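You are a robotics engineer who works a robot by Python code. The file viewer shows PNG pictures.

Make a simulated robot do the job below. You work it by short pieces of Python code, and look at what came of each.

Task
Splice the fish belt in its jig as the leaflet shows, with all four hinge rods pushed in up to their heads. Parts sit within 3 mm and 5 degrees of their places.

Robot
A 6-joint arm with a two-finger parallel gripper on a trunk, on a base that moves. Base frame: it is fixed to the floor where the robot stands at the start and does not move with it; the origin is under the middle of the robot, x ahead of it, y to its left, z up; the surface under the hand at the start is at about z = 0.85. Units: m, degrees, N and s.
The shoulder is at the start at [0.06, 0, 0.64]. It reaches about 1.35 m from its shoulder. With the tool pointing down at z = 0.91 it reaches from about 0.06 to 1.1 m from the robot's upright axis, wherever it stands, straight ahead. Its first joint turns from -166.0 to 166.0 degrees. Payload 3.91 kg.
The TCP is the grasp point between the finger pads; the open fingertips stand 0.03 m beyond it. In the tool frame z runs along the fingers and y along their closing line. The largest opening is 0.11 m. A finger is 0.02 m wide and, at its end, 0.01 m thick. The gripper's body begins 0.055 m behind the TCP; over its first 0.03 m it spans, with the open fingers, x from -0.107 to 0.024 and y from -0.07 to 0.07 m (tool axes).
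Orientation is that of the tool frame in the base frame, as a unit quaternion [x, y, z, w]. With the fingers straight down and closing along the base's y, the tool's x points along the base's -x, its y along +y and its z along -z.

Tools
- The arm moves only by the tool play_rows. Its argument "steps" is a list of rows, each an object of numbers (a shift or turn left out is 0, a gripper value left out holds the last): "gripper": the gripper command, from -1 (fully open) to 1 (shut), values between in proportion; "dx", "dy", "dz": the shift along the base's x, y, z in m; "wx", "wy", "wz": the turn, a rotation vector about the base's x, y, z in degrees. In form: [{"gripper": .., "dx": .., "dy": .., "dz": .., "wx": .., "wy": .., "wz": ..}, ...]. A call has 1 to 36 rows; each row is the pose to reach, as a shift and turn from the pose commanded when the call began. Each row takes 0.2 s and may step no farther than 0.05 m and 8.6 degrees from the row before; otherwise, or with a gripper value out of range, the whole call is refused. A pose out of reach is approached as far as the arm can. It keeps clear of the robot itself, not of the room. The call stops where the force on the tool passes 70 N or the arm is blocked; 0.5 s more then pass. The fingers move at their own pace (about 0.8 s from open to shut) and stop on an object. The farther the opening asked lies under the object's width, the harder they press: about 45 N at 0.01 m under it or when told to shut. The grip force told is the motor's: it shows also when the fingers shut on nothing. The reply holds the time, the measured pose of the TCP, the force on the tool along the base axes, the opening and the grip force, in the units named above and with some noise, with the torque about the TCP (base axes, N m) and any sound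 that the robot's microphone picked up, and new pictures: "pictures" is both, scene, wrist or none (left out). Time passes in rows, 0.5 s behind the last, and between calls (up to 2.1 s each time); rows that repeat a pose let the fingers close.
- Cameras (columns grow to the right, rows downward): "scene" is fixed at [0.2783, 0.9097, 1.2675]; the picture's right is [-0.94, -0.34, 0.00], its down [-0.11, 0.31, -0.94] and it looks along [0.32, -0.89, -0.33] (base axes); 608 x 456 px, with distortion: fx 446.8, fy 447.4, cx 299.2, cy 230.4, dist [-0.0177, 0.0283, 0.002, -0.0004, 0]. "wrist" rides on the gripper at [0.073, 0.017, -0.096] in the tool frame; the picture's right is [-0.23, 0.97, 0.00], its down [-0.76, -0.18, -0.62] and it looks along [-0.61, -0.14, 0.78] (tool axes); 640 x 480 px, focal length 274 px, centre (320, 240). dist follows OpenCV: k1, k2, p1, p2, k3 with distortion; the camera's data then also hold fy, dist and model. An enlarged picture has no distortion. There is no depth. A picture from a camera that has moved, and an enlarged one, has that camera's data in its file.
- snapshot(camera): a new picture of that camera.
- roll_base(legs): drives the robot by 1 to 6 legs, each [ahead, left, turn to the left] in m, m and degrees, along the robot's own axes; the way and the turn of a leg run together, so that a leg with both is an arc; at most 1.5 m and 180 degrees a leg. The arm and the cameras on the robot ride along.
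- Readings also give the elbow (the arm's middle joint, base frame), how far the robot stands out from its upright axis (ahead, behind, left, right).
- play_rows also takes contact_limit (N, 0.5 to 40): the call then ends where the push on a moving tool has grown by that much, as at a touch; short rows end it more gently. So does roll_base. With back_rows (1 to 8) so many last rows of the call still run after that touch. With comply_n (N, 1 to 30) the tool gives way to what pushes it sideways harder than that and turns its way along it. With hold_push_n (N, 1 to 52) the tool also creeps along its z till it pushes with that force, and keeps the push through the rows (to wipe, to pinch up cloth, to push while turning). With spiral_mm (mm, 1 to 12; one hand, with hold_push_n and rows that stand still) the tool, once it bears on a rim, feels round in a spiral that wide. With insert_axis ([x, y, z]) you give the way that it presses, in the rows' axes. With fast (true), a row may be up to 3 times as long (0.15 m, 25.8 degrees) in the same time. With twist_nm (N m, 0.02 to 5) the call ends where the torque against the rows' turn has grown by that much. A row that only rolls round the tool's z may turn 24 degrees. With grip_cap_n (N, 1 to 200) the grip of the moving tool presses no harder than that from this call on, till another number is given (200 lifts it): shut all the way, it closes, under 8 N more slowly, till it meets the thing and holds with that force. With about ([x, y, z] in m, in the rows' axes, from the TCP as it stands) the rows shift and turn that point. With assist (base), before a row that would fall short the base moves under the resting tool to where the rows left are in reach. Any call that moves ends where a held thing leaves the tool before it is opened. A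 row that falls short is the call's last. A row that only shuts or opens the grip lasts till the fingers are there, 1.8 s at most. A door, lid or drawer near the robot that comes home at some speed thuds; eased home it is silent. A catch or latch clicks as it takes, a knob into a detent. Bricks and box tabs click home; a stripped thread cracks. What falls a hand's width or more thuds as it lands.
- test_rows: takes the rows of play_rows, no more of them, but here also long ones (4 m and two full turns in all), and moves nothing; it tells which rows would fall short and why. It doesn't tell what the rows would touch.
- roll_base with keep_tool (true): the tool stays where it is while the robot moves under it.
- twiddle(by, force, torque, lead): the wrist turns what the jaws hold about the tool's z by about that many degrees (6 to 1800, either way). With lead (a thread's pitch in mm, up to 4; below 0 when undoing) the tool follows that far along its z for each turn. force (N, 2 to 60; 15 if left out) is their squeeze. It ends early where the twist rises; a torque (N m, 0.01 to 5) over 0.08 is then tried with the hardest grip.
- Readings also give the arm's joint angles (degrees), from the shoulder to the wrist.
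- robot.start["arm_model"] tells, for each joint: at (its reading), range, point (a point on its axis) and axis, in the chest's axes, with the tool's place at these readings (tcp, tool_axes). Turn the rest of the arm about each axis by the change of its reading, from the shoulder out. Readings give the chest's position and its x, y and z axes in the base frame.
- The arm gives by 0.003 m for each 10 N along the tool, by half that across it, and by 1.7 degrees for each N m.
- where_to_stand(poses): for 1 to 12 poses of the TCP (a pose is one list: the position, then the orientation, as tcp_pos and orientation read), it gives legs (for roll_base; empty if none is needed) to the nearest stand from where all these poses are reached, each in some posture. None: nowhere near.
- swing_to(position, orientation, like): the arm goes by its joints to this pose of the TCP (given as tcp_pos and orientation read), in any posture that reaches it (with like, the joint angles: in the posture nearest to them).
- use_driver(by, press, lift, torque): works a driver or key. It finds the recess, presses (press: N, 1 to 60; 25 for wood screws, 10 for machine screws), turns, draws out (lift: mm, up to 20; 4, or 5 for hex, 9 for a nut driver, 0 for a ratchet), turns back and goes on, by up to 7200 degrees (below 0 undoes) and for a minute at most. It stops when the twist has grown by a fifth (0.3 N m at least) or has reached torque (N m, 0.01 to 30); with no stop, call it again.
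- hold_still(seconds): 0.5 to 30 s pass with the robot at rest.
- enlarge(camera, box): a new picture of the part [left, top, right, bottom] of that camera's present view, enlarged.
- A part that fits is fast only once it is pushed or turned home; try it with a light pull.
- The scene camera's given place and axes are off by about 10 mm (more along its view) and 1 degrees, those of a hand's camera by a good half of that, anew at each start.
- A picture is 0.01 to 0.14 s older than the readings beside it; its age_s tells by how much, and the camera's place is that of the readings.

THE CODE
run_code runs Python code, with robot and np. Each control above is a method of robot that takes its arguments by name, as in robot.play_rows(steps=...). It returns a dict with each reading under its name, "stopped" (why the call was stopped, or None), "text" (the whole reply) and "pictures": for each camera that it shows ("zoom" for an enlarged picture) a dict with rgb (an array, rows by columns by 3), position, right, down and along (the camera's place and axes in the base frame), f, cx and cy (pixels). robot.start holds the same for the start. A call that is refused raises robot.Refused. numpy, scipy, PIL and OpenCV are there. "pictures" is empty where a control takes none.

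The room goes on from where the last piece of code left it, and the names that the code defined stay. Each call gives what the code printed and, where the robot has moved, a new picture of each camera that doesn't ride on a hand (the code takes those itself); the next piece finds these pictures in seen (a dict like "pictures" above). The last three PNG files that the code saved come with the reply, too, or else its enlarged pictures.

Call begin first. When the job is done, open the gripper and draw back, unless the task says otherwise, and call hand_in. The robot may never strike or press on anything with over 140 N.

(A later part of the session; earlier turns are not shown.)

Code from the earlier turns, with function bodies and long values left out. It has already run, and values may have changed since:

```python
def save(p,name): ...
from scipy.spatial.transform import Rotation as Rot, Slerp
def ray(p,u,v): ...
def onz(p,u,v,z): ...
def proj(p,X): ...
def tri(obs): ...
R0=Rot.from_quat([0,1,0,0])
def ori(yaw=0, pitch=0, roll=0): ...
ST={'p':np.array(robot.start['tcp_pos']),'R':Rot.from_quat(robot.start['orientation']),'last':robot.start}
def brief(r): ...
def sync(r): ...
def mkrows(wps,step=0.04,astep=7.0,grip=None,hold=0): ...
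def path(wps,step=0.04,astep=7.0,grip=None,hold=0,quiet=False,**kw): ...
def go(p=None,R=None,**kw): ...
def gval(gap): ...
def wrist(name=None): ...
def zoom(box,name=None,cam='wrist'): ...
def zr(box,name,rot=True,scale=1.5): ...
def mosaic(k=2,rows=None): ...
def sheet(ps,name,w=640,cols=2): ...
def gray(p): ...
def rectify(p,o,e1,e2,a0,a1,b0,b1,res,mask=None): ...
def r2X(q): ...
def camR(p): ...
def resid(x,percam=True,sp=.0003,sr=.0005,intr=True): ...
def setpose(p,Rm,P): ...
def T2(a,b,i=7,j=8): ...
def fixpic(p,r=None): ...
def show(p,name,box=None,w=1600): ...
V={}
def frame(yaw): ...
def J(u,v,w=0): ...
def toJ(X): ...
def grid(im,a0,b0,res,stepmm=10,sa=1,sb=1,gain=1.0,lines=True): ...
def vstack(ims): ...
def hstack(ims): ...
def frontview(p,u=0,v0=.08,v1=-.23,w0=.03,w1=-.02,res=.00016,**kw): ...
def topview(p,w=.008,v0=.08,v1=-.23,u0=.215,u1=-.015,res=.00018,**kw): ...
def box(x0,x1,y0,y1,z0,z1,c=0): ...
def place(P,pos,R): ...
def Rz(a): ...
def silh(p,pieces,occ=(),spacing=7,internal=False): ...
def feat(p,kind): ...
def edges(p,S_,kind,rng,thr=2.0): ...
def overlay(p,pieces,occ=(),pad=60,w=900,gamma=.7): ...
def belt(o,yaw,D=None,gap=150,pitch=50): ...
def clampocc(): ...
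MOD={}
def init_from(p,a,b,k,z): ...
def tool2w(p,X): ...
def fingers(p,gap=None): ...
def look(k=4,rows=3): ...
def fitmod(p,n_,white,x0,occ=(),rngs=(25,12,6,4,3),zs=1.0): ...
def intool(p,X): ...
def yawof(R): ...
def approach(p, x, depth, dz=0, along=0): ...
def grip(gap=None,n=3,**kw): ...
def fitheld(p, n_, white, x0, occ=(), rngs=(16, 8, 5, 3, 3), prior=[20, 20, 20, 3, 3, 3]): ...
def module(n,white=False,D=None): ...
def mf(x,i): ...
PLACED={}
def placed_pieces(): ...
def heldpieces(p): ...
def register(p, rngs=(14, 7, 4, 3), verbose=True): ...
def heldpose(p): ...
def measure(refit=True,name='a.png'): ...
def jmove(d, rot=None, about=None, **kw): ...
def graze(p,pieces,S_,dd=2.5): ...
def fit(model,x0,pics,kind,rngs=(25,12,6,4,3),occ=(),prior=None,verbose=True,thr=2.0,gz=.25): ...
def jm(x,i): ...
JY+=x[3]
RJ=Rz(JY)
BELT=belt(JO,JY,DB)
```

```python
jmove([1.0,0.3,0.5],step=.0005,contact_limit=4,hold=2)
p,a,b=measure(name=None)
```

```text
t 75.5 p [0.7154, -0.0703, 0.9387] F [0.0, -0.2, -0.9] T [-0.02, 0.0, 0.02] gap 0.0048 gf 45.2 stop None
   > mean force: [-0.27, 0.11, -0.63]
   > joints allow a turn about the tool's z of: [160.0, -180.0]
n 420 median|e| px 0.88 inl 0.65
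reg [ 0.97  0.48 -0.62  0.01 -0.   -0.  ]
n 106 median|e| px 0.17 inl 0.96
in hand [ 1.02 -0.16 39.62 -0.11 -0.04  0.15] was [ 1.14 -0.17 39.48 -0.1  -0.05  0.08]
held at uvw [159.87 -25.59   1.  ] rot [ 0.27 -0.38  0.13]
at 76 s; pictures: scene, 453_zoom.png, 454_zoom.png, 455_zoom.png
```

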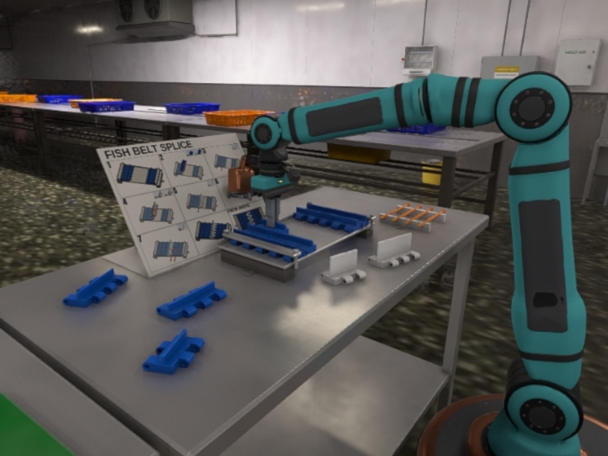

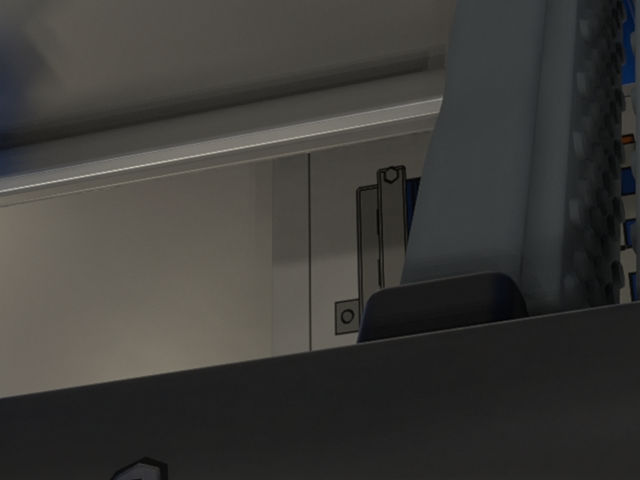

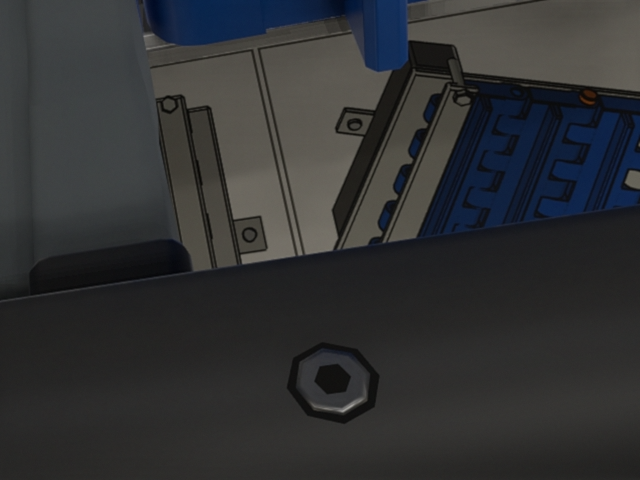

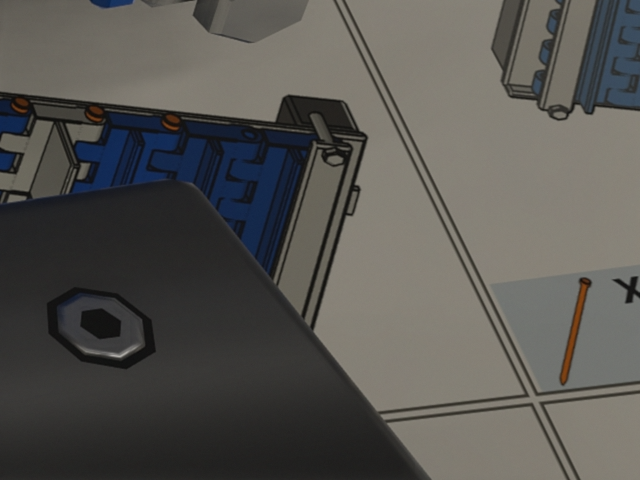

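```python
jmove([0,0.5,-0.5],hold=2)
p,a,b=measure(refit=False,name=None)
grip(.016)
HELD=None
jmove([0,0,20],step=.005);jmove([0,0,30],hold=2)
def slot(u,v,w=0): return np.r_[J(u/1000,v/1000,w/1000)*1000,JY]
def checkmod(p,nm,n_,white,x0,extra=()):
    others=[q for k_,v in PLACED.items() if k_!=nm and (not white or k_[0]=='w') for q in v]
    x,Pn=fitmod(p,n_,white,x0,occ=(BELT if not white else [])+others+heldpieces(p)+list(extra),rngs=(10,6,4,3),zs=.15)
    print(nm,'uvw',(toJ(x[:3]/1000)*1000).round(2),'yaw',round(x[3]-JY,2),'sd',fit.sd.round(2));PLACED[nm]=Pn;MOD[nm]=x
    return x
PLACED['bS1']=place(module(2),J(.16,-.025),RJ)
p=register(look());checkmod(p,'bS1',2,False,slot(160,-25))
overlay(p,PLACED['bS1']+BELT,fingers(p)+clampocc(),w=1400).save('a.png')
```

```text
t 76.2 p [0.7154, -0.0703, 0.9387] F [-0.4, 0.2, -1.0] T [0.01, -0.01, -0.01] gap 0.0048 gf 45.2 stop None
   > mean force: [0.08, -0.08, -1.05]
   > joints allow a turn about the tool's z of: [160.0, -180.0]
n 423 median|e| px 0.89 inl 0.64
reg [ 0.97  0.49 -0.58  0.01 -0.   -0.  ]
held at uvw [159.87 -25.6    1.02] rot [ 0.27 -0.38  0.13]
t 77.2 p [0.7169, -0.0699, 0.9381] F [1.5, -0.6, -0.4] T [0.0, 0.0, 0.04] gap 0.0157 gf 0.1 stop None
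   > mean force: [-0.02, 0.03, -0.15]
   > joints allow a turn about the tool's z of: [160.0, -180.0]
t 78.5 p [0.7155, -0.0695, 0.9585] F [-0.7, -0.3, 0.2] T [-0.01, -0.02, 0.03] gap 0.0157 gf 0.1 stop None
   > joints allow a turn about the tool's z of: [160.0, -180.0]
t 79.3 p [0.7158, -0.0695, 0.9885] F [-0.2, 0.0, -0.2] T [0.06, -0.03, 0.0] gap 0.0157 gf 0.0 stop None
   > mean force: [-0.6, 0.05, 1.13]
   > joints allow a turn about the tool's z of: [160.0, -180.0]
n 385 median|e| px 0.51 inl 0.88
reg [-0.15  0.23  0.4  -0.    0.    0.01]
n 110 median|e| px 0.35 inl 0.90
bS1 uvw [160.22 -25.4   -0.01] yaw 0.13 sd [0.1  0.08 0.14 0.15]
at 79 s; pictures: scene, a.png
```

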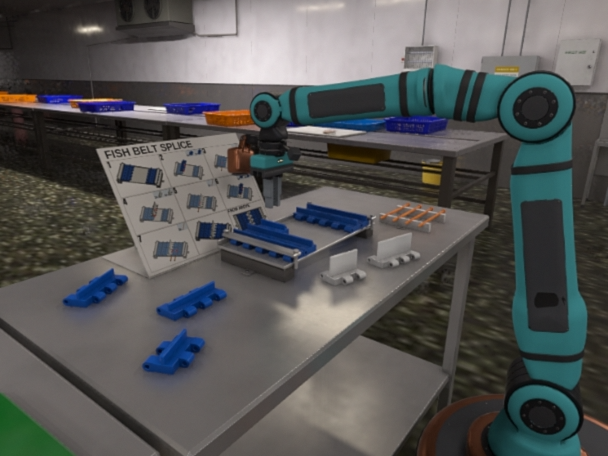

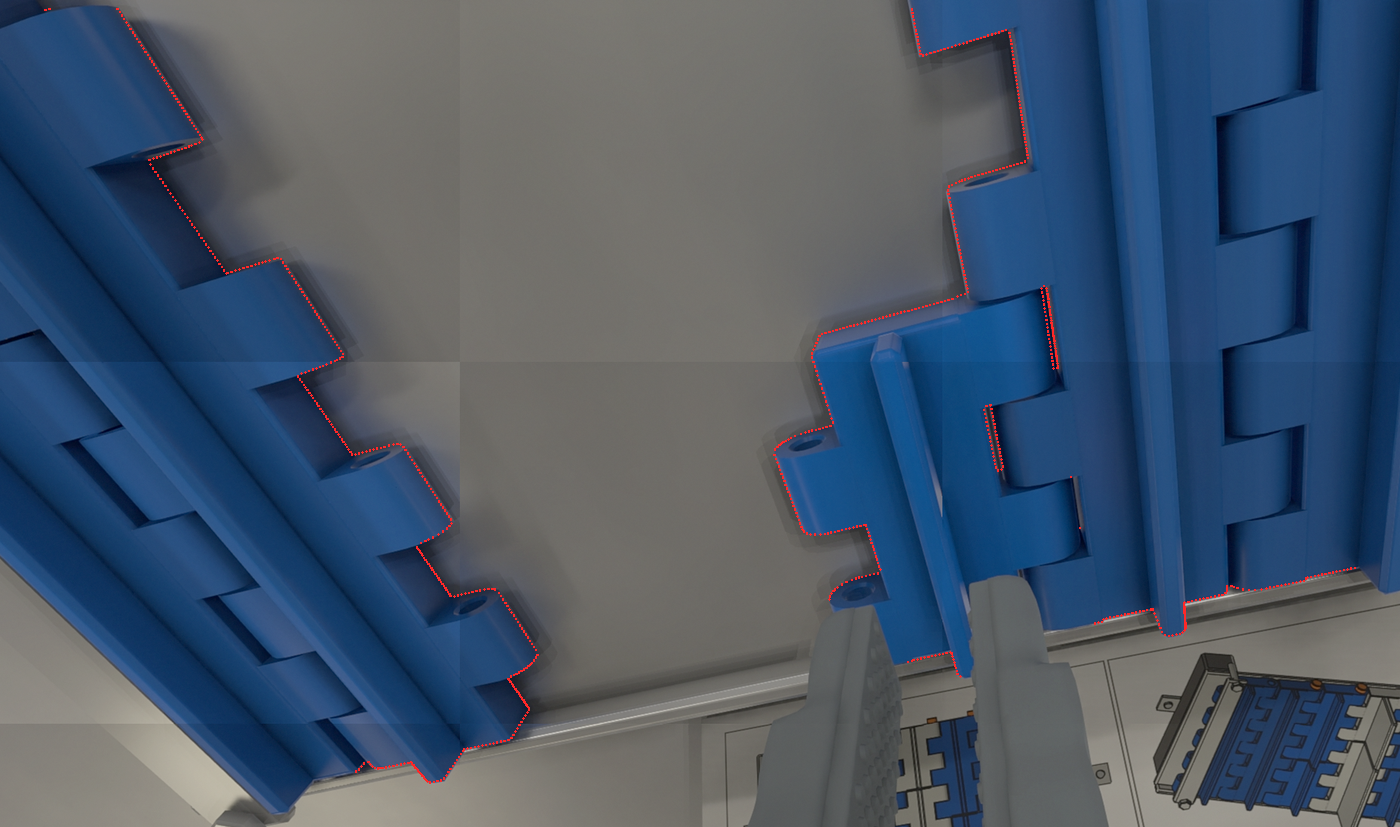

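```python
def hover(nm,n_,white,yaw=None,h=.10):
    m=MOD[nm].copy()
    if yaw is not None: m[3]+=180*round((yaw-m[3])/180)
    top=max(ST['p'][2],1.04)
    path([([ST['p'][0],ST['p'][1],top],None),([m[0]/1000,m[1]/1000,top],ori(m[3])),(m[:3]/1000+[0,0,h],None)],grip=gval(.022),hold=3,step=.045,astep=8,quiet=True)
    p=look();x,Pn=fitmod(p,n_,white,m);print(nm,x,intool(p,x[:3]/1000)*1000);MOD[nm]=x
    return p,x,Pn
def pick(nm,n_,white,yaw=None,depth=.011,h=.10):
    global HELD
    p,x,Pn=hover(nm,n_,white,yaw,h)
    assert np.median(np.abs(fit.e))<1 and len(fit.e)>100
    tp,tR=approach(p,x,depth)
    go(tp+[0,0,(.058 if white else .026)-depth],tR,quiet=True)
    r=go(tp,step=.005,contact_limit=6,hold=2)
    assert not r['stopped']
    p=look();x,Pn=fitmod(p,n_,white,x);it=intool(p,x[:3]/1000)*1000;print(x,it)
    assert abs(it[1])<2 and abs(it[0])<4
    r=grip();assert .003<r['finger_gap']<.007
    go(ST['p']+[0,0,.012],step=.004,quiet=True)
    go(ST['p']+[0,0,.09],hold=2)
    p=look();HX,Pn=fitheld(p,n_,white,[it[0],-.2,it[2],0,0,0],prior=[5,5,5,.2,.2,.5]);print('in hand',HX)
    HELD=dict(n=n_,white=white,x=HX)
    overlay(p,Pn,fingers(p),pad=150).save('a.png')
pick('bL1',3,False)
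```

```text
n 231 median|e| px 0.29 inl 0.92
bL1 [ 726.8252  275.5324  858.1242 -102.538 ] [  1.6506  -0.4373 100.0176]
t 85.8 p [0.7264, 0.2768, 0.9003] F [0.5, 0.3, -0.7] T [0.01, 0.0, 0.0] gap 0.0217 gf 0.0 stop None
   > mean force: [0.06, 0.06, -0.11]
   > joints allow a turn about the tool's z of: [40.0, -290.0]
n 184 median|e| px 0.28 inl 0.87
[ 726.9454  275.0155  858.8016 -102.4134] [-2.0252  0.4552 41.3346]
t 86.8 p [0.7257, 0.2783, 0.9007] F [0.7, 0.4, 0.7] T [-0.03, 0.02, 0.01] gap 0.0052 gf 45.0 stop None
   > mean force: [0.23, 0.12, 0.32]
   > joints allow a turn about the tool's z of: [40.0, -290.0]
t 89.1 p [0.7246, 0.2776, 1.0027] F [-0.1, -0.1, -1.1] T [0.02, 0.0, -0.01] gap 0.0052 gf 44.8 stop None
   > mean force: [-0.97, 0.21, 0.68]
   > joints allow a turn about the tool's z of: [40.0, -290.0]
n 195 median|e| px 0.20 inl 0.99
in hand [-1.9589 -0.2921 40.9669  0.0147  0.1444  0.0387]
at 89 s; pictures: scene, a.png
```

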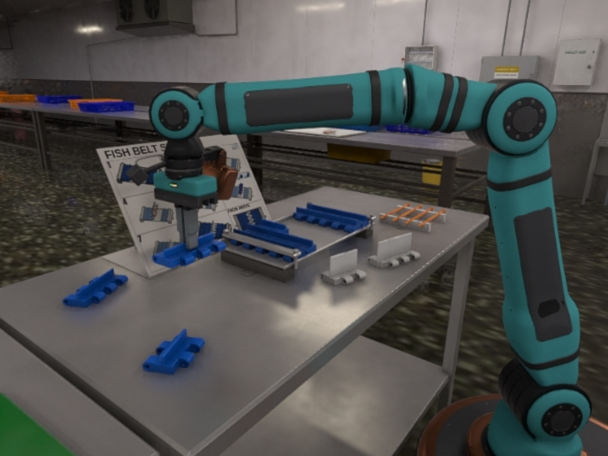

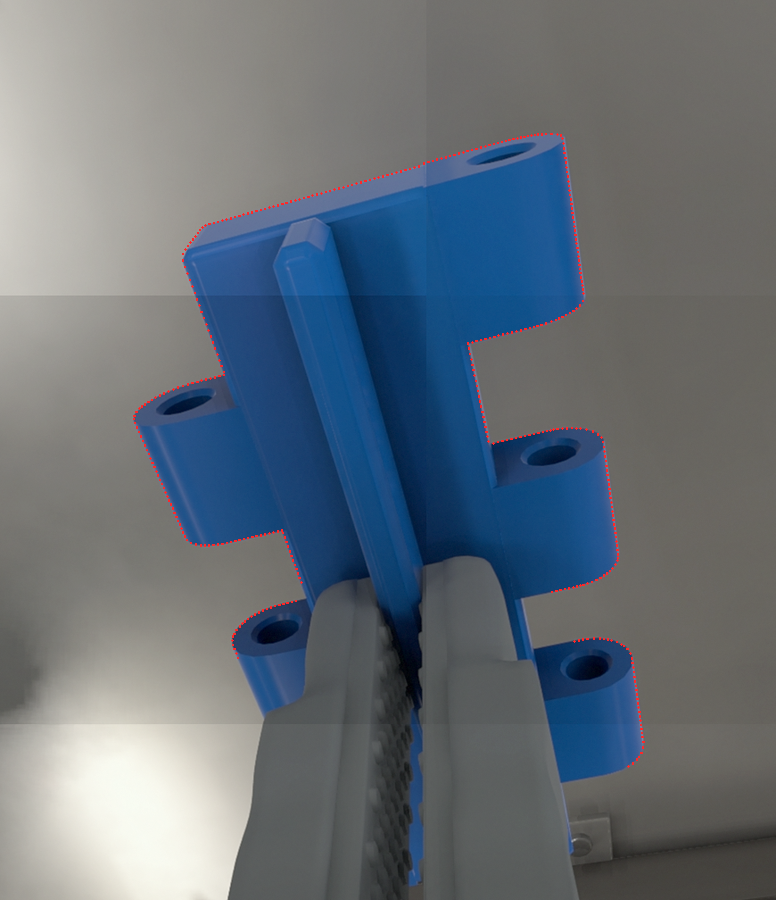

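```python
def carry(u,v,w=45,via=None):
    x=HELD['x'];tp=J(u/1000,v/1000,w/1000)-ori(JY).apply(x[:3]/1000)
    wp=[] if via is None else [via]
    path(wp+[([tp[0],tp[1],max(tp[2],ST['p'][2])],ori(JY)),(tp,None)],hold=3)
def align(u,v,w,tol=.6,tries=3,refit=False):
    for i in range(tries+1):
        p,a,b=measure(refit=refit,name=None);e=np.array([u,v,w])-a
        if (abs(e[0])<tol and abs(e[1])<tol and abs(e[2])<1.5 and np.abs(b).max()<.45) or i==tries: break
        jmove(e,-b,about=ST['R'].apply(HELD['x'][:3]/1000),step=.008,hold=3,contact_limit=6)
    return p,a,b
def ov(p,name='a.png',w=1400): overlay(p,heldpieces(p)+BELT+placed_pieces(),fingers(p)+clampocc(),w=w).save(name)
carry(58,-25,40,via=(J(.07,.12,.11),ori(-60)))
p,a,b=measure(name=None)
jmove(np.array([58.8,-25,32])-a,-b,about=[0,0,-.04],hold=2)
p,a,b=align(59.2,-25,19);ov(p)
```

```text
t 93.5 p [0.6151, -0.0418, 0.9787] F [-0.5, 0.6, -0.8] T [0.03, -0.01, -0.01] gap 0.0052 gf 45.0 stop None
   > mean force: [0.09, -0.23, -0.97]
   > joints allow a turn about the tool's z of: [160.0, -180.0]
n 199 median|e| px 0.63 inl 0.80
reg [ 0.67 -0.42  0.56 -0.    0.    0.  ]
n 124 median|e| px 0.17 inl 0.96
in hand [-1.92 -0.28 40.83 -0.01  0.17  0.07] was [-1.96 -0.29 40.97  0.01  0.14  0.04]
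held at uvw [ 58.38 -25.46  38.6 ] rot [-0.06  0.24 -0.26]
t 94.3 p [0.614, -0.0396, 0.9707] F [-0.9, -0.8, -0.9] T [0.01, 0.02, 0.02] gap 0.0052 gf 45.1 stop None
   > mean force: [0.09, 0.02, -1.08]
   > joints allow a turn about the tool's z of: [160.0, -180.0]
n 211 median|e| px 0.45 inl 0.85
reg [-0.77  0.39 -0.07  0.    0.   -0.  ]
held at uvw [ 58.18 -24.56  31.8 ] rot [0.18 0.01 0.13]
t 95.5 p [0.6164, -0.0402, 0.9597] F [-0.2, 0.4, -1.5] T [0.01, 0.0, 0.02] gap 0.0052 gf 45.5 stop None
   > mean force: [0.4, -0.19, -0.86]
   > joints allow a turn about the tool's z of: [160.0, -180.0]
n 215 median|e| px 0.39 inl 0.90
reg [ 0.8  -0.34  0.12  0.    0.   -0.  ]
held at uvw [ 59.21 -24.79  19.91] rot [ 0.22 -0.01  0.13]
at 96 s; pictures: scene, a.png
```

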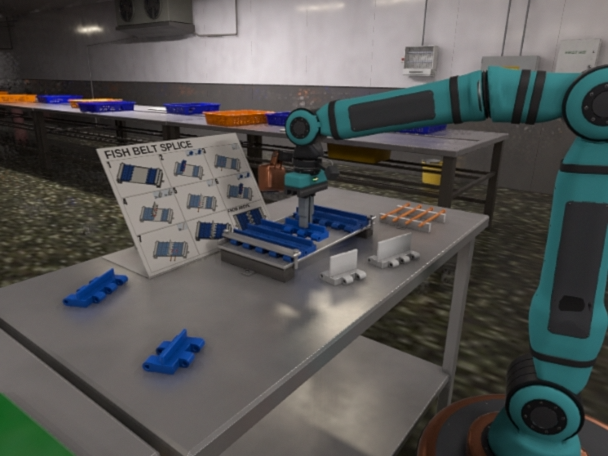

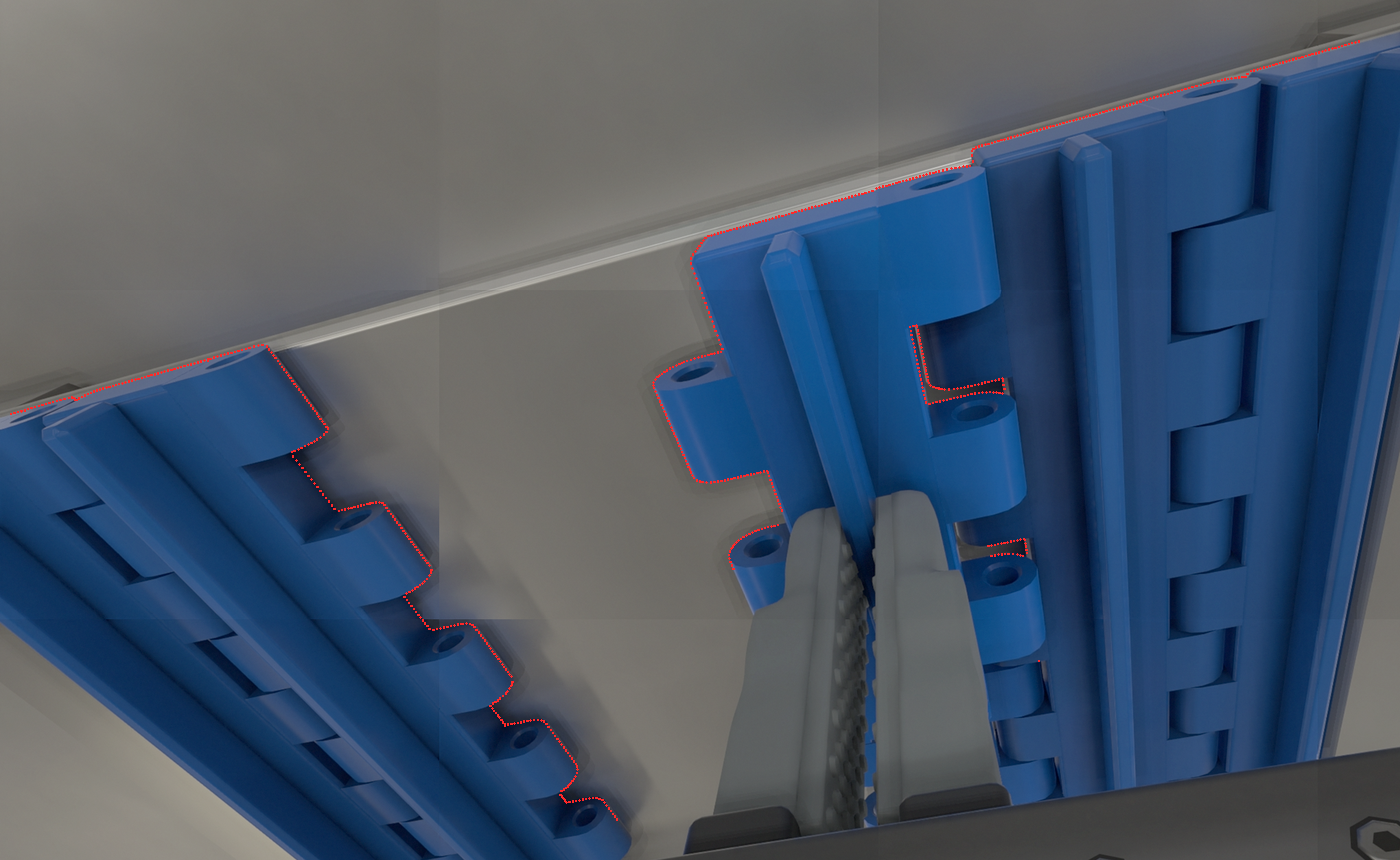

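```python
r=jmove([0,0,-21.5],step=.002,contact_limit=5,hold=2)
p,a,b=measure(name=None);ov(p)
```

```text
t 98.7 p [0.6167, -0.0405, 0.9408] F [-0.1, -0.1, 1.2] T [-0.04, -0.13, -0.02] gap 0.0052 gf 44.8 stop stopped in row 13: the force on the tool changed by as much as was asked; the commanded pose now lies on the row's line, as far along as the tool got
   > mean force: [0.07, -1.28, 4.33]
   > joints allow a turn about the tool's z of: [160.0, -180.0]
   > stopped in row 13: the force on the tool changed by as much as was asked; the commanded pose now lies on the row's line, as far along as the tool got
n 148 median|e| px 0.33 inl 0.91
reg [ 0.44 -0.62  0.01  0.    0.    0.  ]
n 91 median|e| px 0.25 inl 0.97
in hand [-1.94 -0.14 40.99  0.01  0.17  0.01] was [-1.96 -0.29 40.97  0.01  0.14  0.04]
held at uvw [ 60.25 -24.47   0.31] rot [ 0.03 -0.16  0.1 ]
at 99 s; pictures: scene, a.png
```

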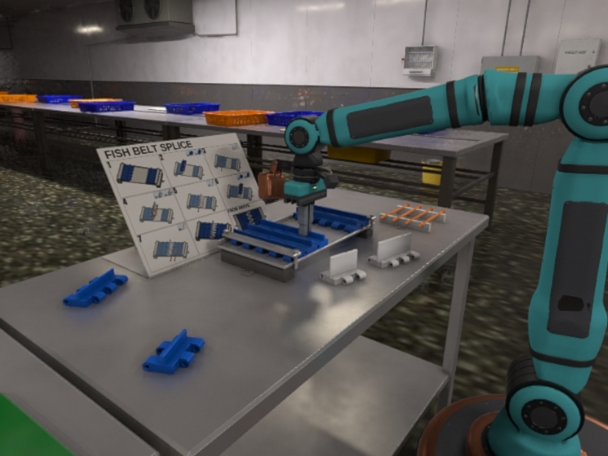

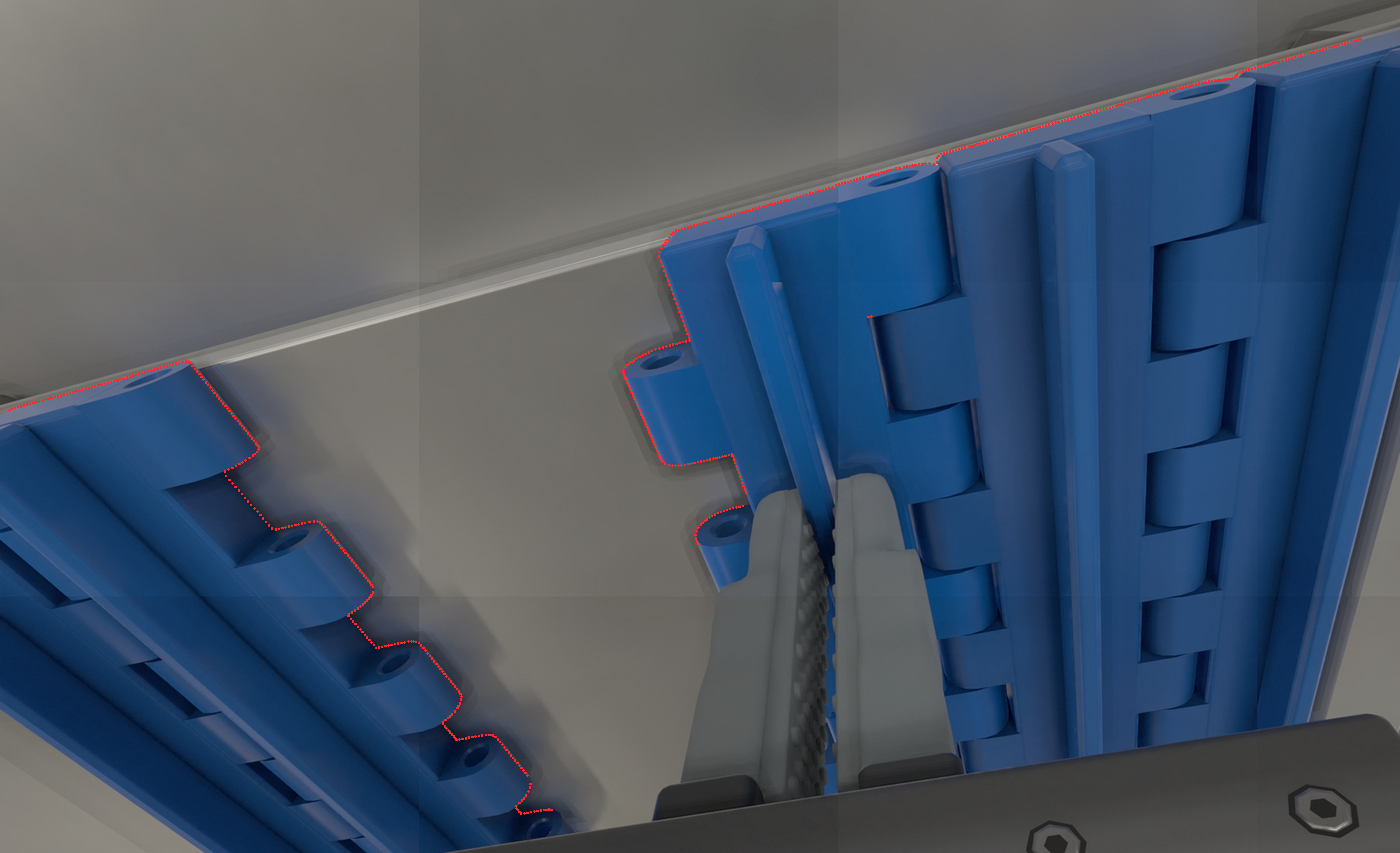

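```python
def release(nm,u,v,up=55):
    global HELD
    n_,white=HELD['n'],HELD['white']
    grip(.016);HELD=None
    jmove([0,0,20],step=.005,quiet=True);jmove([0,0,up-20],hold=2)
    PLACED[nm]=place(module(n_,white),J(u/1000,v/1000),RJ)
    p=register(look());checkmod(p,nm,n_,white,slot(u,v));return p
p=release('bL1',60,-25,70);checkmod(p,'bS1',2,False,slot(160,-25));ov(p)
```

```text
t 99.6 p [0.6163, -0.0401, 0.9407] F [-0.3, -0.5, -0.4] T [-0.01, 0.02, -0.01] gap 0.0161 gf 0.1 stop None
   > mean force: [0.09, -0.16, 0.08]
   > joints allow a turn about the tool's z of: [160.0, -180.0]
t 101.7 p [0.6141, -0.0426, 1.0106] F [0.0, 0.0, -0.7] T [-0.02, 0.01, -0.02] gap 0.0161 gf 0.0 stop None
   > mean force: [-0.17, -0.13, 0.91]
   > joints allow a turn about the tool's z of: [160.0, -180.0]
n 193 median|e| px 0.40 inl 0.94
reg [ 0.16 -0.53  0.27  0.    0.    0.  ]
n 105 median|e| px 0.34 inl 0.92
bL1 uvw [ 60.34 -24.77  -0.01] yaw 0.11 sd [0.1  0.09 0.15 0.12]
n 44 median|e| px 0.25 inl 0.91
bS1 uvw [160.07 -25.14  -0.  ] yaw -0.07 sd [0.25 0.17 0.15 0.36]
at 102 s; pictures: scene, a.png
```

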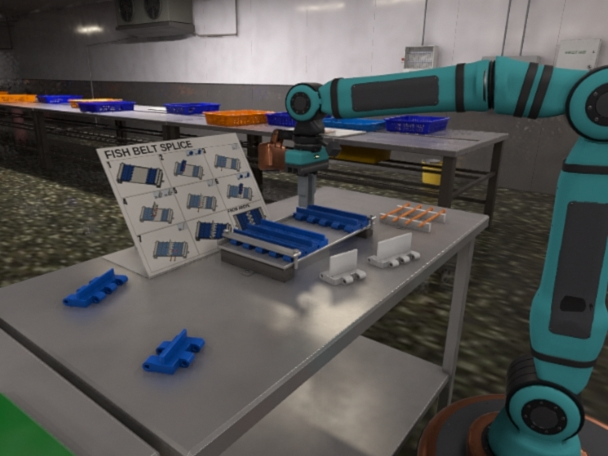

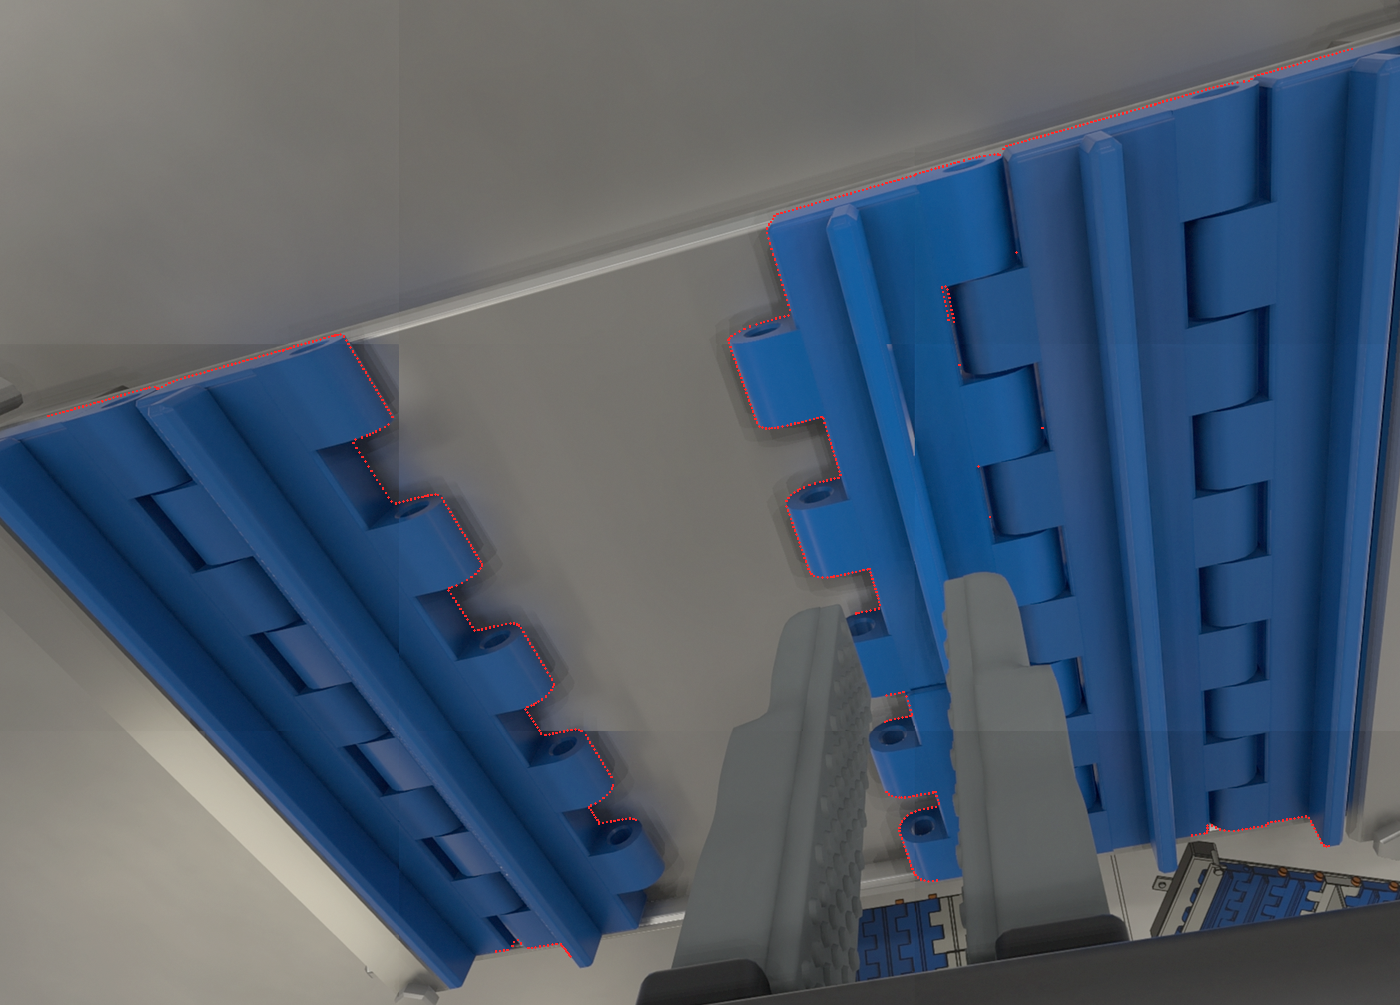

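```python
pick('wS',2,True,yaw=59,depth=.028,h=.12)
```

```text
n 242 median|e| px 0.31 inl 0.84
wS [494.5986  45.516  859.5631  58.9257] [ -0.8605   0.2336 118.9651]
t 107.5 p [0.4944, 0.0445, 0.9164] F [0.0, 0.3, -0.8] T [-0.02, -0.03, -0.01] gap 0.0218 gf 0.1 stop None
   > mean force: [0.02, -0.23, -0.7]
   > joints allow a turn about the tool's z of: [220.0, -120.0]
n 228 median|e| px 0.35 inl 0.82
[494.8266  45.2705 859.1301  59.0254] [ 0.3613  0.3523 57.3735]
t 108.5 p [0.4965, 0.0453, 0.9154] F [-0.6, 0.1, 0.3] T [0.0, 0.02, 0.02] gap 0.0047 gf 44.6 stop None
   > mean force: [-0.06, 0.33, 0.4]
   > joints allow a turn about the tool's z of: [220.0, -120.0]
t 110.7 p [0.4951, 0.0454, 1.0177] F [-0.5, 0.5, -1.0] T [0.01, 0.01, 0.01] gap 0.0047 gf 45.5 stop None
   > mean force: [-0.46, -0.05, 0.47]
   > joints allow a turn about the tool's z of: [220.0, -120.0]
n 198 median|e| px 0.27 inl 0.87
in hand [ 0.5925 -0.0986 56.9932 -0.0574  0.0939  0.1953]
at 111 s; pictures: scene, a.png
```

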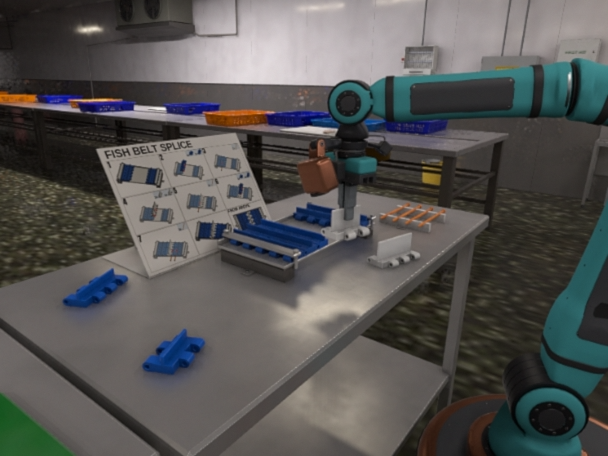

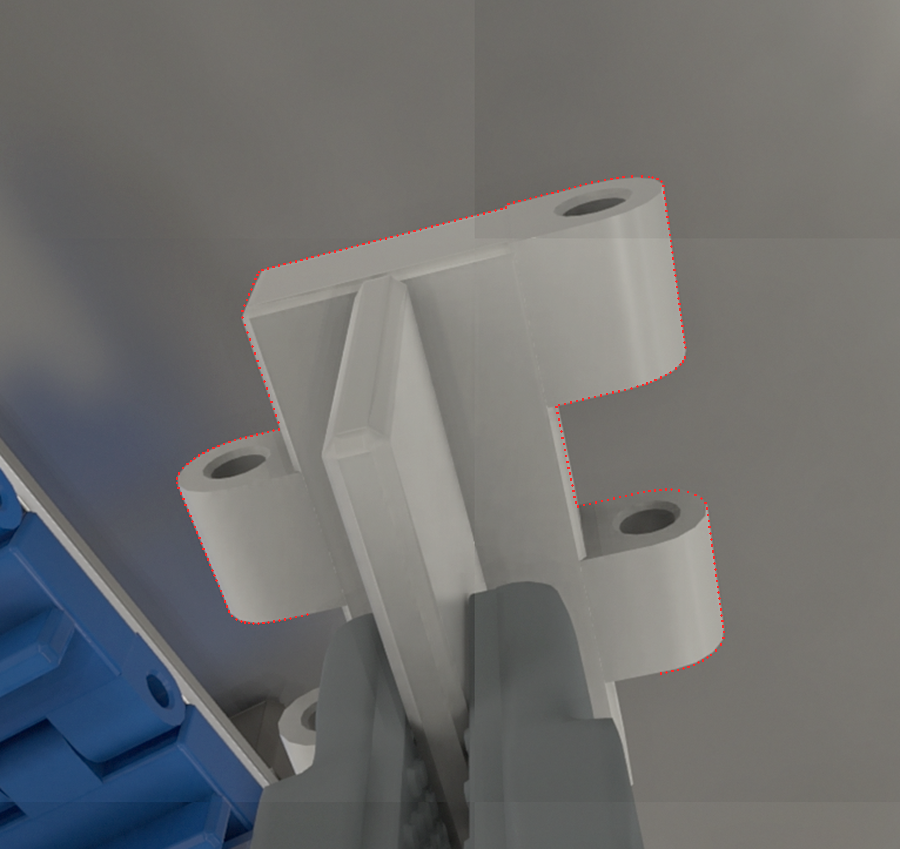

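```python
q=J(-.085,.17);path([([q[0],q[1],1.016],ori(JY)),([q[0],q[1],.925],None)],hold=1)
r=go(ST['p']+[0,0,-.014],step=.002,contact_limit=4,hold=1)
grip(.022);HELD=None
go(ST['p']+[0,0,.04],step=.008,quiet=True);go(ST['p']+[0,0,.09],hold=2)
p=look();x,Pn=fitmod(p,2,True,[q[0]*1000,q[1]*1000,858.7,JY]);MOD['wS']=x;print(x)
i1=overlay(p,Pn,fingers(p),w=600)
# rod model: x along the rod from under the head (0) to the tip
RD=dict(L=197.,r=3.25,hr=6.,hl=6.,tl=10.,tr=1.5)
def ring(x,r,n=20): 
    a=np.arange(n)*2*np.pi/n;return np.c_[np.full(n,x),r*np.cos(a),r*np.sin(a)]
def rod(D=None):
    D=D or RD
    return [np.r_[ring(-D['hl'],D['hr']),ring(0,D['hr'])]/1000,np.r_[ring(0,D['r']),ring(D['L']-D['tl'],D['r']),ring(D['L'],D['tr'])]/1000]
def rodR(yaw,pitch): return Rot.from_euler('ZY',[yaw,-pitch],degrees=True)
rk=['L','r','hr','hl','tl','tr']
def rm(x,i):
    M=rod(dict(zip(rk,x[:6])));o=[]
    for j in range(4): y=x[6+5*j:11+5*j];o+=place(M,y[:3]/1000,rodR(y[3],y[4]))
    return o
x0=[RD[k_] for k_ in rk]
for j in range(4): x0+=[324.7+38.4*j,-518.6-11.1*j,875.5,73.9,0]
x=fit(rm,x0,[V['rods1'],V['rods2']],'orange',rngs=(20,10,5,3),gz=0,prior=[10,1,2,3,5,1]+[10,10,5,3,.1]*4);print(x[:6]);RODS=x[6:].reshape(4,5).copy();print(RODS)
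hstack([i1,overlay(V['rods2'],rm(x,0),w=1200)]).save('a.png');XR=x
```

```text
t 113.9 p [0.532, 0.1853, 0.925] F [0.5, 0.6, -1.3] T [-0.04, 0.01, 0.02] gap 0.0047 gf 45.0 stop None
   > joints allow a turn about the tool's z of: [130.0, -210.0]
t 115.7 p [0.5334, 0.1862, 0.9163] F [0.0, -0.6, 0.8] T [0.02, 0.07, 0.03] gap 0.0047 gf 45.2 stop stopped in row 6: the force on the tool changed by as much as was asked; the commanded pose now lies on the row's line, as far along as the tool got
   > joints allow a turn about the tool's z of: [130.0, -210.0]
   > stopped in row 6: the force on the tool changed by as much as was asked; the commanded pose now lies on the row's line, as far along as the tool got
t 116.6 p [0.5334, 0.1864, 0.9162] F [-0.1, 0.3, -0.2] T [-0.04, 0.0, -0.03] gap 0.0217 gf 0.1 stop None
   > mean force: [0.22, -0.2, 0.02]
   > joints allow a turn about the tool's z of: [130.0, -210.0]
t 119.4 p [0.5336, 0.186, 1.0474] F [-0.3, 0.2, -0.4] T [0.02, 0.01, 0.02] gap 0.0217 gf 0.1 stop None
   > mean force: [-0.46, -0.32, 0.68]
   > joints allow a turn about the tool's z of: [130.0, -210.0]
n 217 median|e| px 0.50 inl 0.87
[533.7985 186.2836 859.9302 -16.2489]
n 1685 median|e| px 0.28 inl 0.85
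[196.5314   3.4925   5.6433   5.9865   9.3256   1.6197]
[[ 325.1217 -518.4679  874.8898   73.9046    0.0045]
 [ 363.5604 -529.4892  874.804    73.924     0.0258]
 [ 401.8202 -540.4291  874.6654   73.8961    0.023 ]
 [ 440.366  -551.5695  873.8881   73.8994    0.0163]]
at 119 s; pictures: scene, a.png
```

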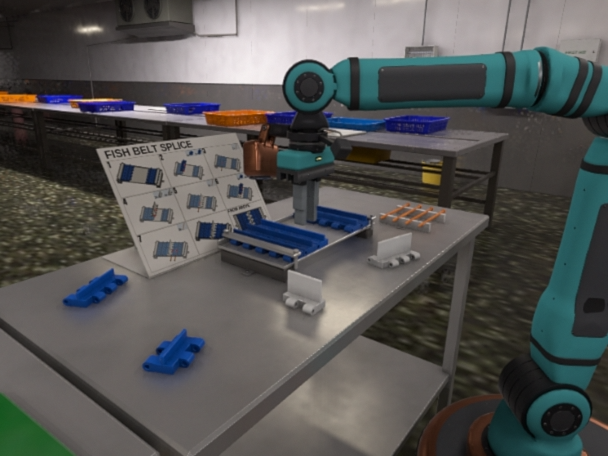

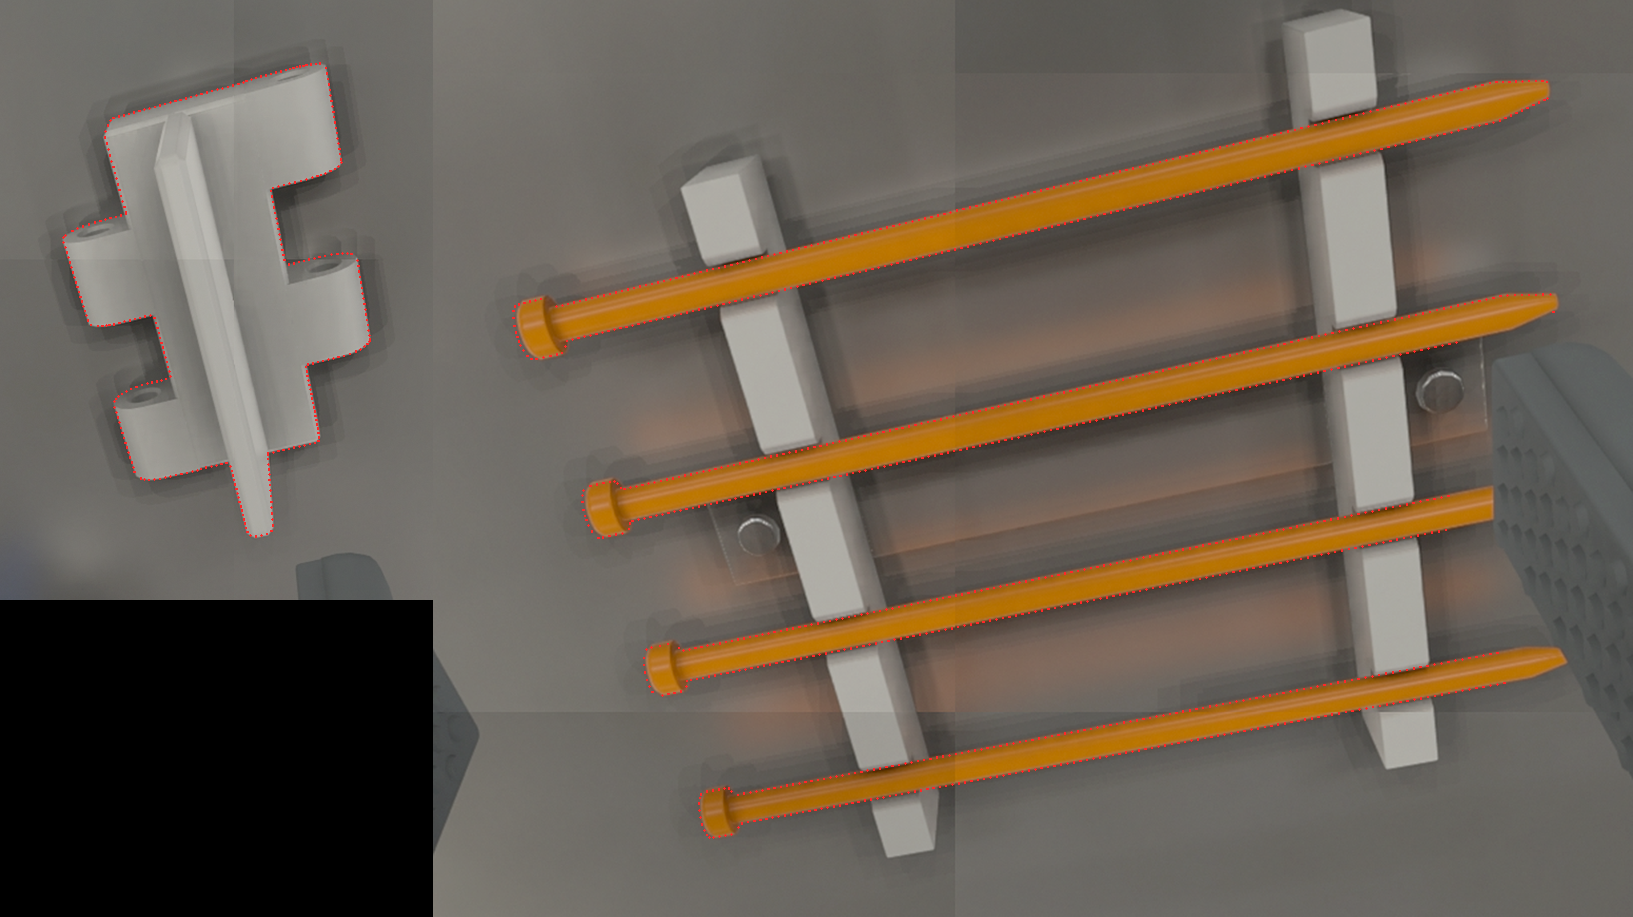

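```python
RD.update(dict(zip(rk,XR[:6])));RD['hl']=5.8
def fitrod(p,y,rngs=(20,10,5,3),zs=.7):
    M=rod();y=fit(lambda y,i:place(M,y[:3]/1000,rodR(y[3],y[4])),y,[p],'orange',rngs=rngs,occ=fingers(p),gz=0,prior=[10,10,zs,3,.05])
    return y,place(M,y[:3]/1000,rodR(y[3],y[4]))
def rodpt(y,s): return y[:3]/1000+rodR(y[3],y[4]).apply([s/1000,0,0])
SG=92
def hoverrod(j):
    y=RODS[j].copy();y[2]=874.8;q=rodpt(y,SG)
    path([([ST['p'][0],ST['p'][1],max(1.04,ST['p'][2])],None),([q[0],q[1],1.04],ori(y[3])),([q[0],q[1],.96],None)],grip=gval(.019),hold=3,step=.045,astep=8)
    p=look();y,Pn=fitrod(p,y);print(y,intool(p,rodpt(y,SG))*1000);return p,y,Pn
p,y,Pn=hoverrod(0)
overlay(p,Pn,fingers(p),pad=300,w=1000).save('a.png')
```

```text
t 123.9 p [0.3513, -0.4326, 0.9608] F [0.0, 0.8, -0.2] T [0.05, -0.02, 0.0] gap 0.0189 gf 0.0 stop None
   > mean force: [0.36, -0.23, -0.57]
   > joints allow a turn about the tool's z of: [300.0, -40.0]
n 215 median|e| px 0.65 inl 0.74
[ 325.5493 -519.7084  874.3753   74.1003    0.0019] [-1.328   0.8825 86.2469]
at 124 s; pictures: scene, a.png
```

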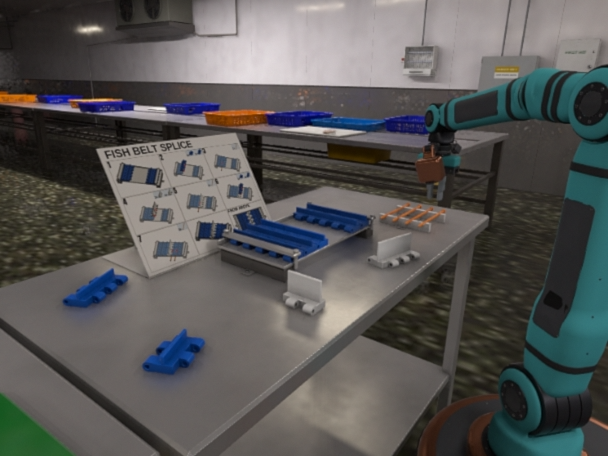

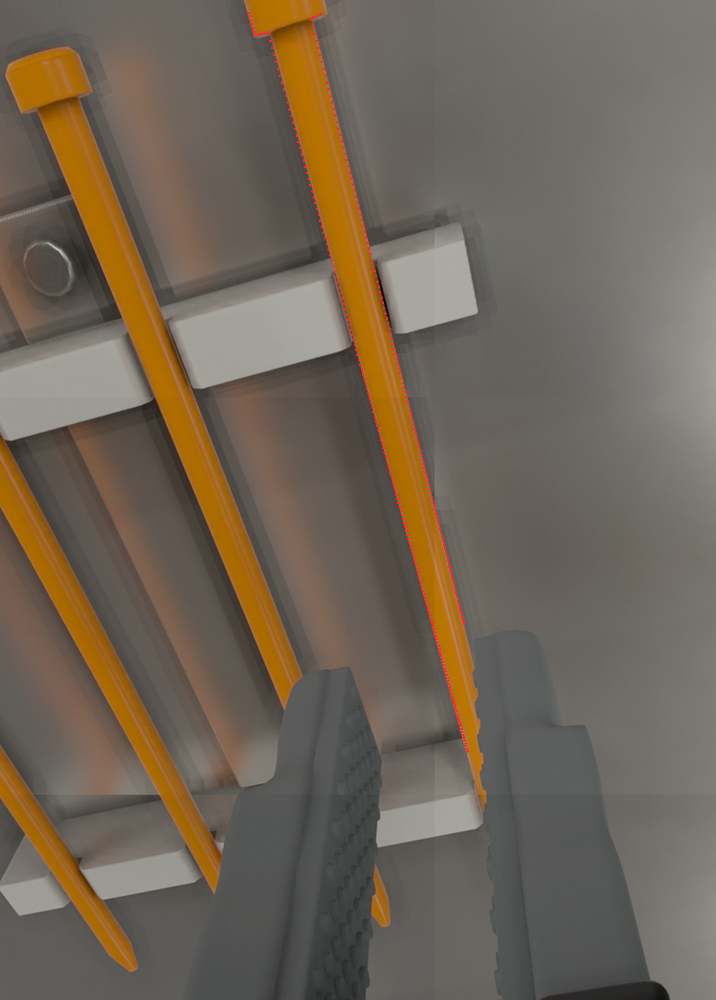

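```python
SG=76
def rodpieces(p,x):
    # x: tool-frame position of the point under the head (mm), yaw, pitch (deg)
    return place(rod(),tool2w(p,x[:3]/1000),p['Rt']*R0.inv()*rodR(x[3],x[4]))
def pickrod(p,y):
    global HELD
    tp=ST['p']+rodpt(y,SG)+[0,0,.020]-p['Pt'];tR=ori(73.9)*p['Rt'].inv()*ST['R']
    go(tp+[0,0,.022],tR,quiet=True)
    r=go(tp,step=.005,contact_limit=6,hold=2);assert not r['stopped']
    p=look();y,Pn=fitrod(p,y);it=intool(p,rodpt(y,SG))*1000;print(y,it,'tool rot',np.degrees((p['Rt']*ori(73.9).inv()).as_rotvec()))
    if abs(it[1])>.7:
        go(ST['p']+p['Rt'].apply([0,it[1]/1000,0]),hold=2);p=look();y,Pn=fitrod(p,y);it=intool(p,rodpt(y,SG))*1000;print(y,it)
    assert abs(it[1])<1.5
    h=intool(p,rodpt(y,0))*1000;d=(R0*p['Rt'].inv()).apply(rodR(y[3],y[4]).apply([1,0,0]));pit=np.degrees(np.arcsin(d[2]))
    r=grip();assert .003<r['finger_gap']<.008
    go(ST['p']+[0,0,.012],step=.003,quiet=True)
    go(ST['p']+[0,0,.09],hold=2)
    p=look();x=fit(lambda x,i:rodpieces(p,x),[h[0],-.2,h[2],0,pit],[p],'orange',rngs=(16,8,4,3),occ=fingers(p),gz=0,prior=[5,2,2,1,.3]);print('in hand',x,'before',h,pit,'sd',fit.sd)
    HELD=dict(rod=True,x=x)
    overlay(p,rodpieces(p,x),fingers(p),pad=200,w=900).save('a.png')
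pickrod(p,y)
```

```text
t 126.4 p [0.3444, -0.445, 0.8947] F [-0.4, -0.3, -0.6] T [-0.04, -0.01, 0.01] gap 0.0189 gf 0.1 stop None
   > mean force: [-0.06, 0.1, -0.34]
   > joints allow a turn about the tool's z of: [300.0, -40.0]
n 262 median|e| px 0.73 inl 0.66
[ 324.7947 -519.6174  874.0266   74.053    -0.0015] [ 0.7024 -1.1307 19.9144] tool rot [-0.0409  0.2657 -0.2001]
t 127.1 p [0.3464, -0.4447, 0.8937] F [0.0, 0.0, 0.5] T [-0.01, -0.01, 0.05] gap 0.0189 gf 0.1 stop None
   > mean force: [-0.39, -0.24, -0.23]
   > joints allow a turn about the tool's z of: [300.0, -40.0]
n 251 median|e| px 0.68 inl 0.68
[ 325.1231 -519.0688  873.7549   74.1387   -0.0045] [ 1.5375  0.2244 19.6049]
t 128.8 p [0.3468, -0.444, 0.8939] F [0.1, 0.5, 0.7] T [0.0, 0.03, 0.0] gap 0.0053 gf 45.0 stop None
   > mean force: [0.07, 0.26, 0.1]
   > joints allow a turn about the tool's z of: [300.0, -40.0]
t 131.0 p [0.3461, -0.446, 0.9962] F [0.1, -0.8, 0.4] T [0.01, 0.01, 0.03] gap 0.0053 gf 45.2 stop None
   > mean force: [-0.46, 0.86, 0.8]
   > joints allow a turn about the tool's z of: [300.0, -40.0]
n 161 median|e| px 0.27 inl 0.82
in hand [77.4491 -0.525  22.3806 -0.1109 -0.0607] before [77.5362 -0.2114 19.6169] 0.009041527967478123 sd [0.0438 0.1152 0.6649 0.0813 0.293 ]
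at 131 s; pictures: scene, a.png
```

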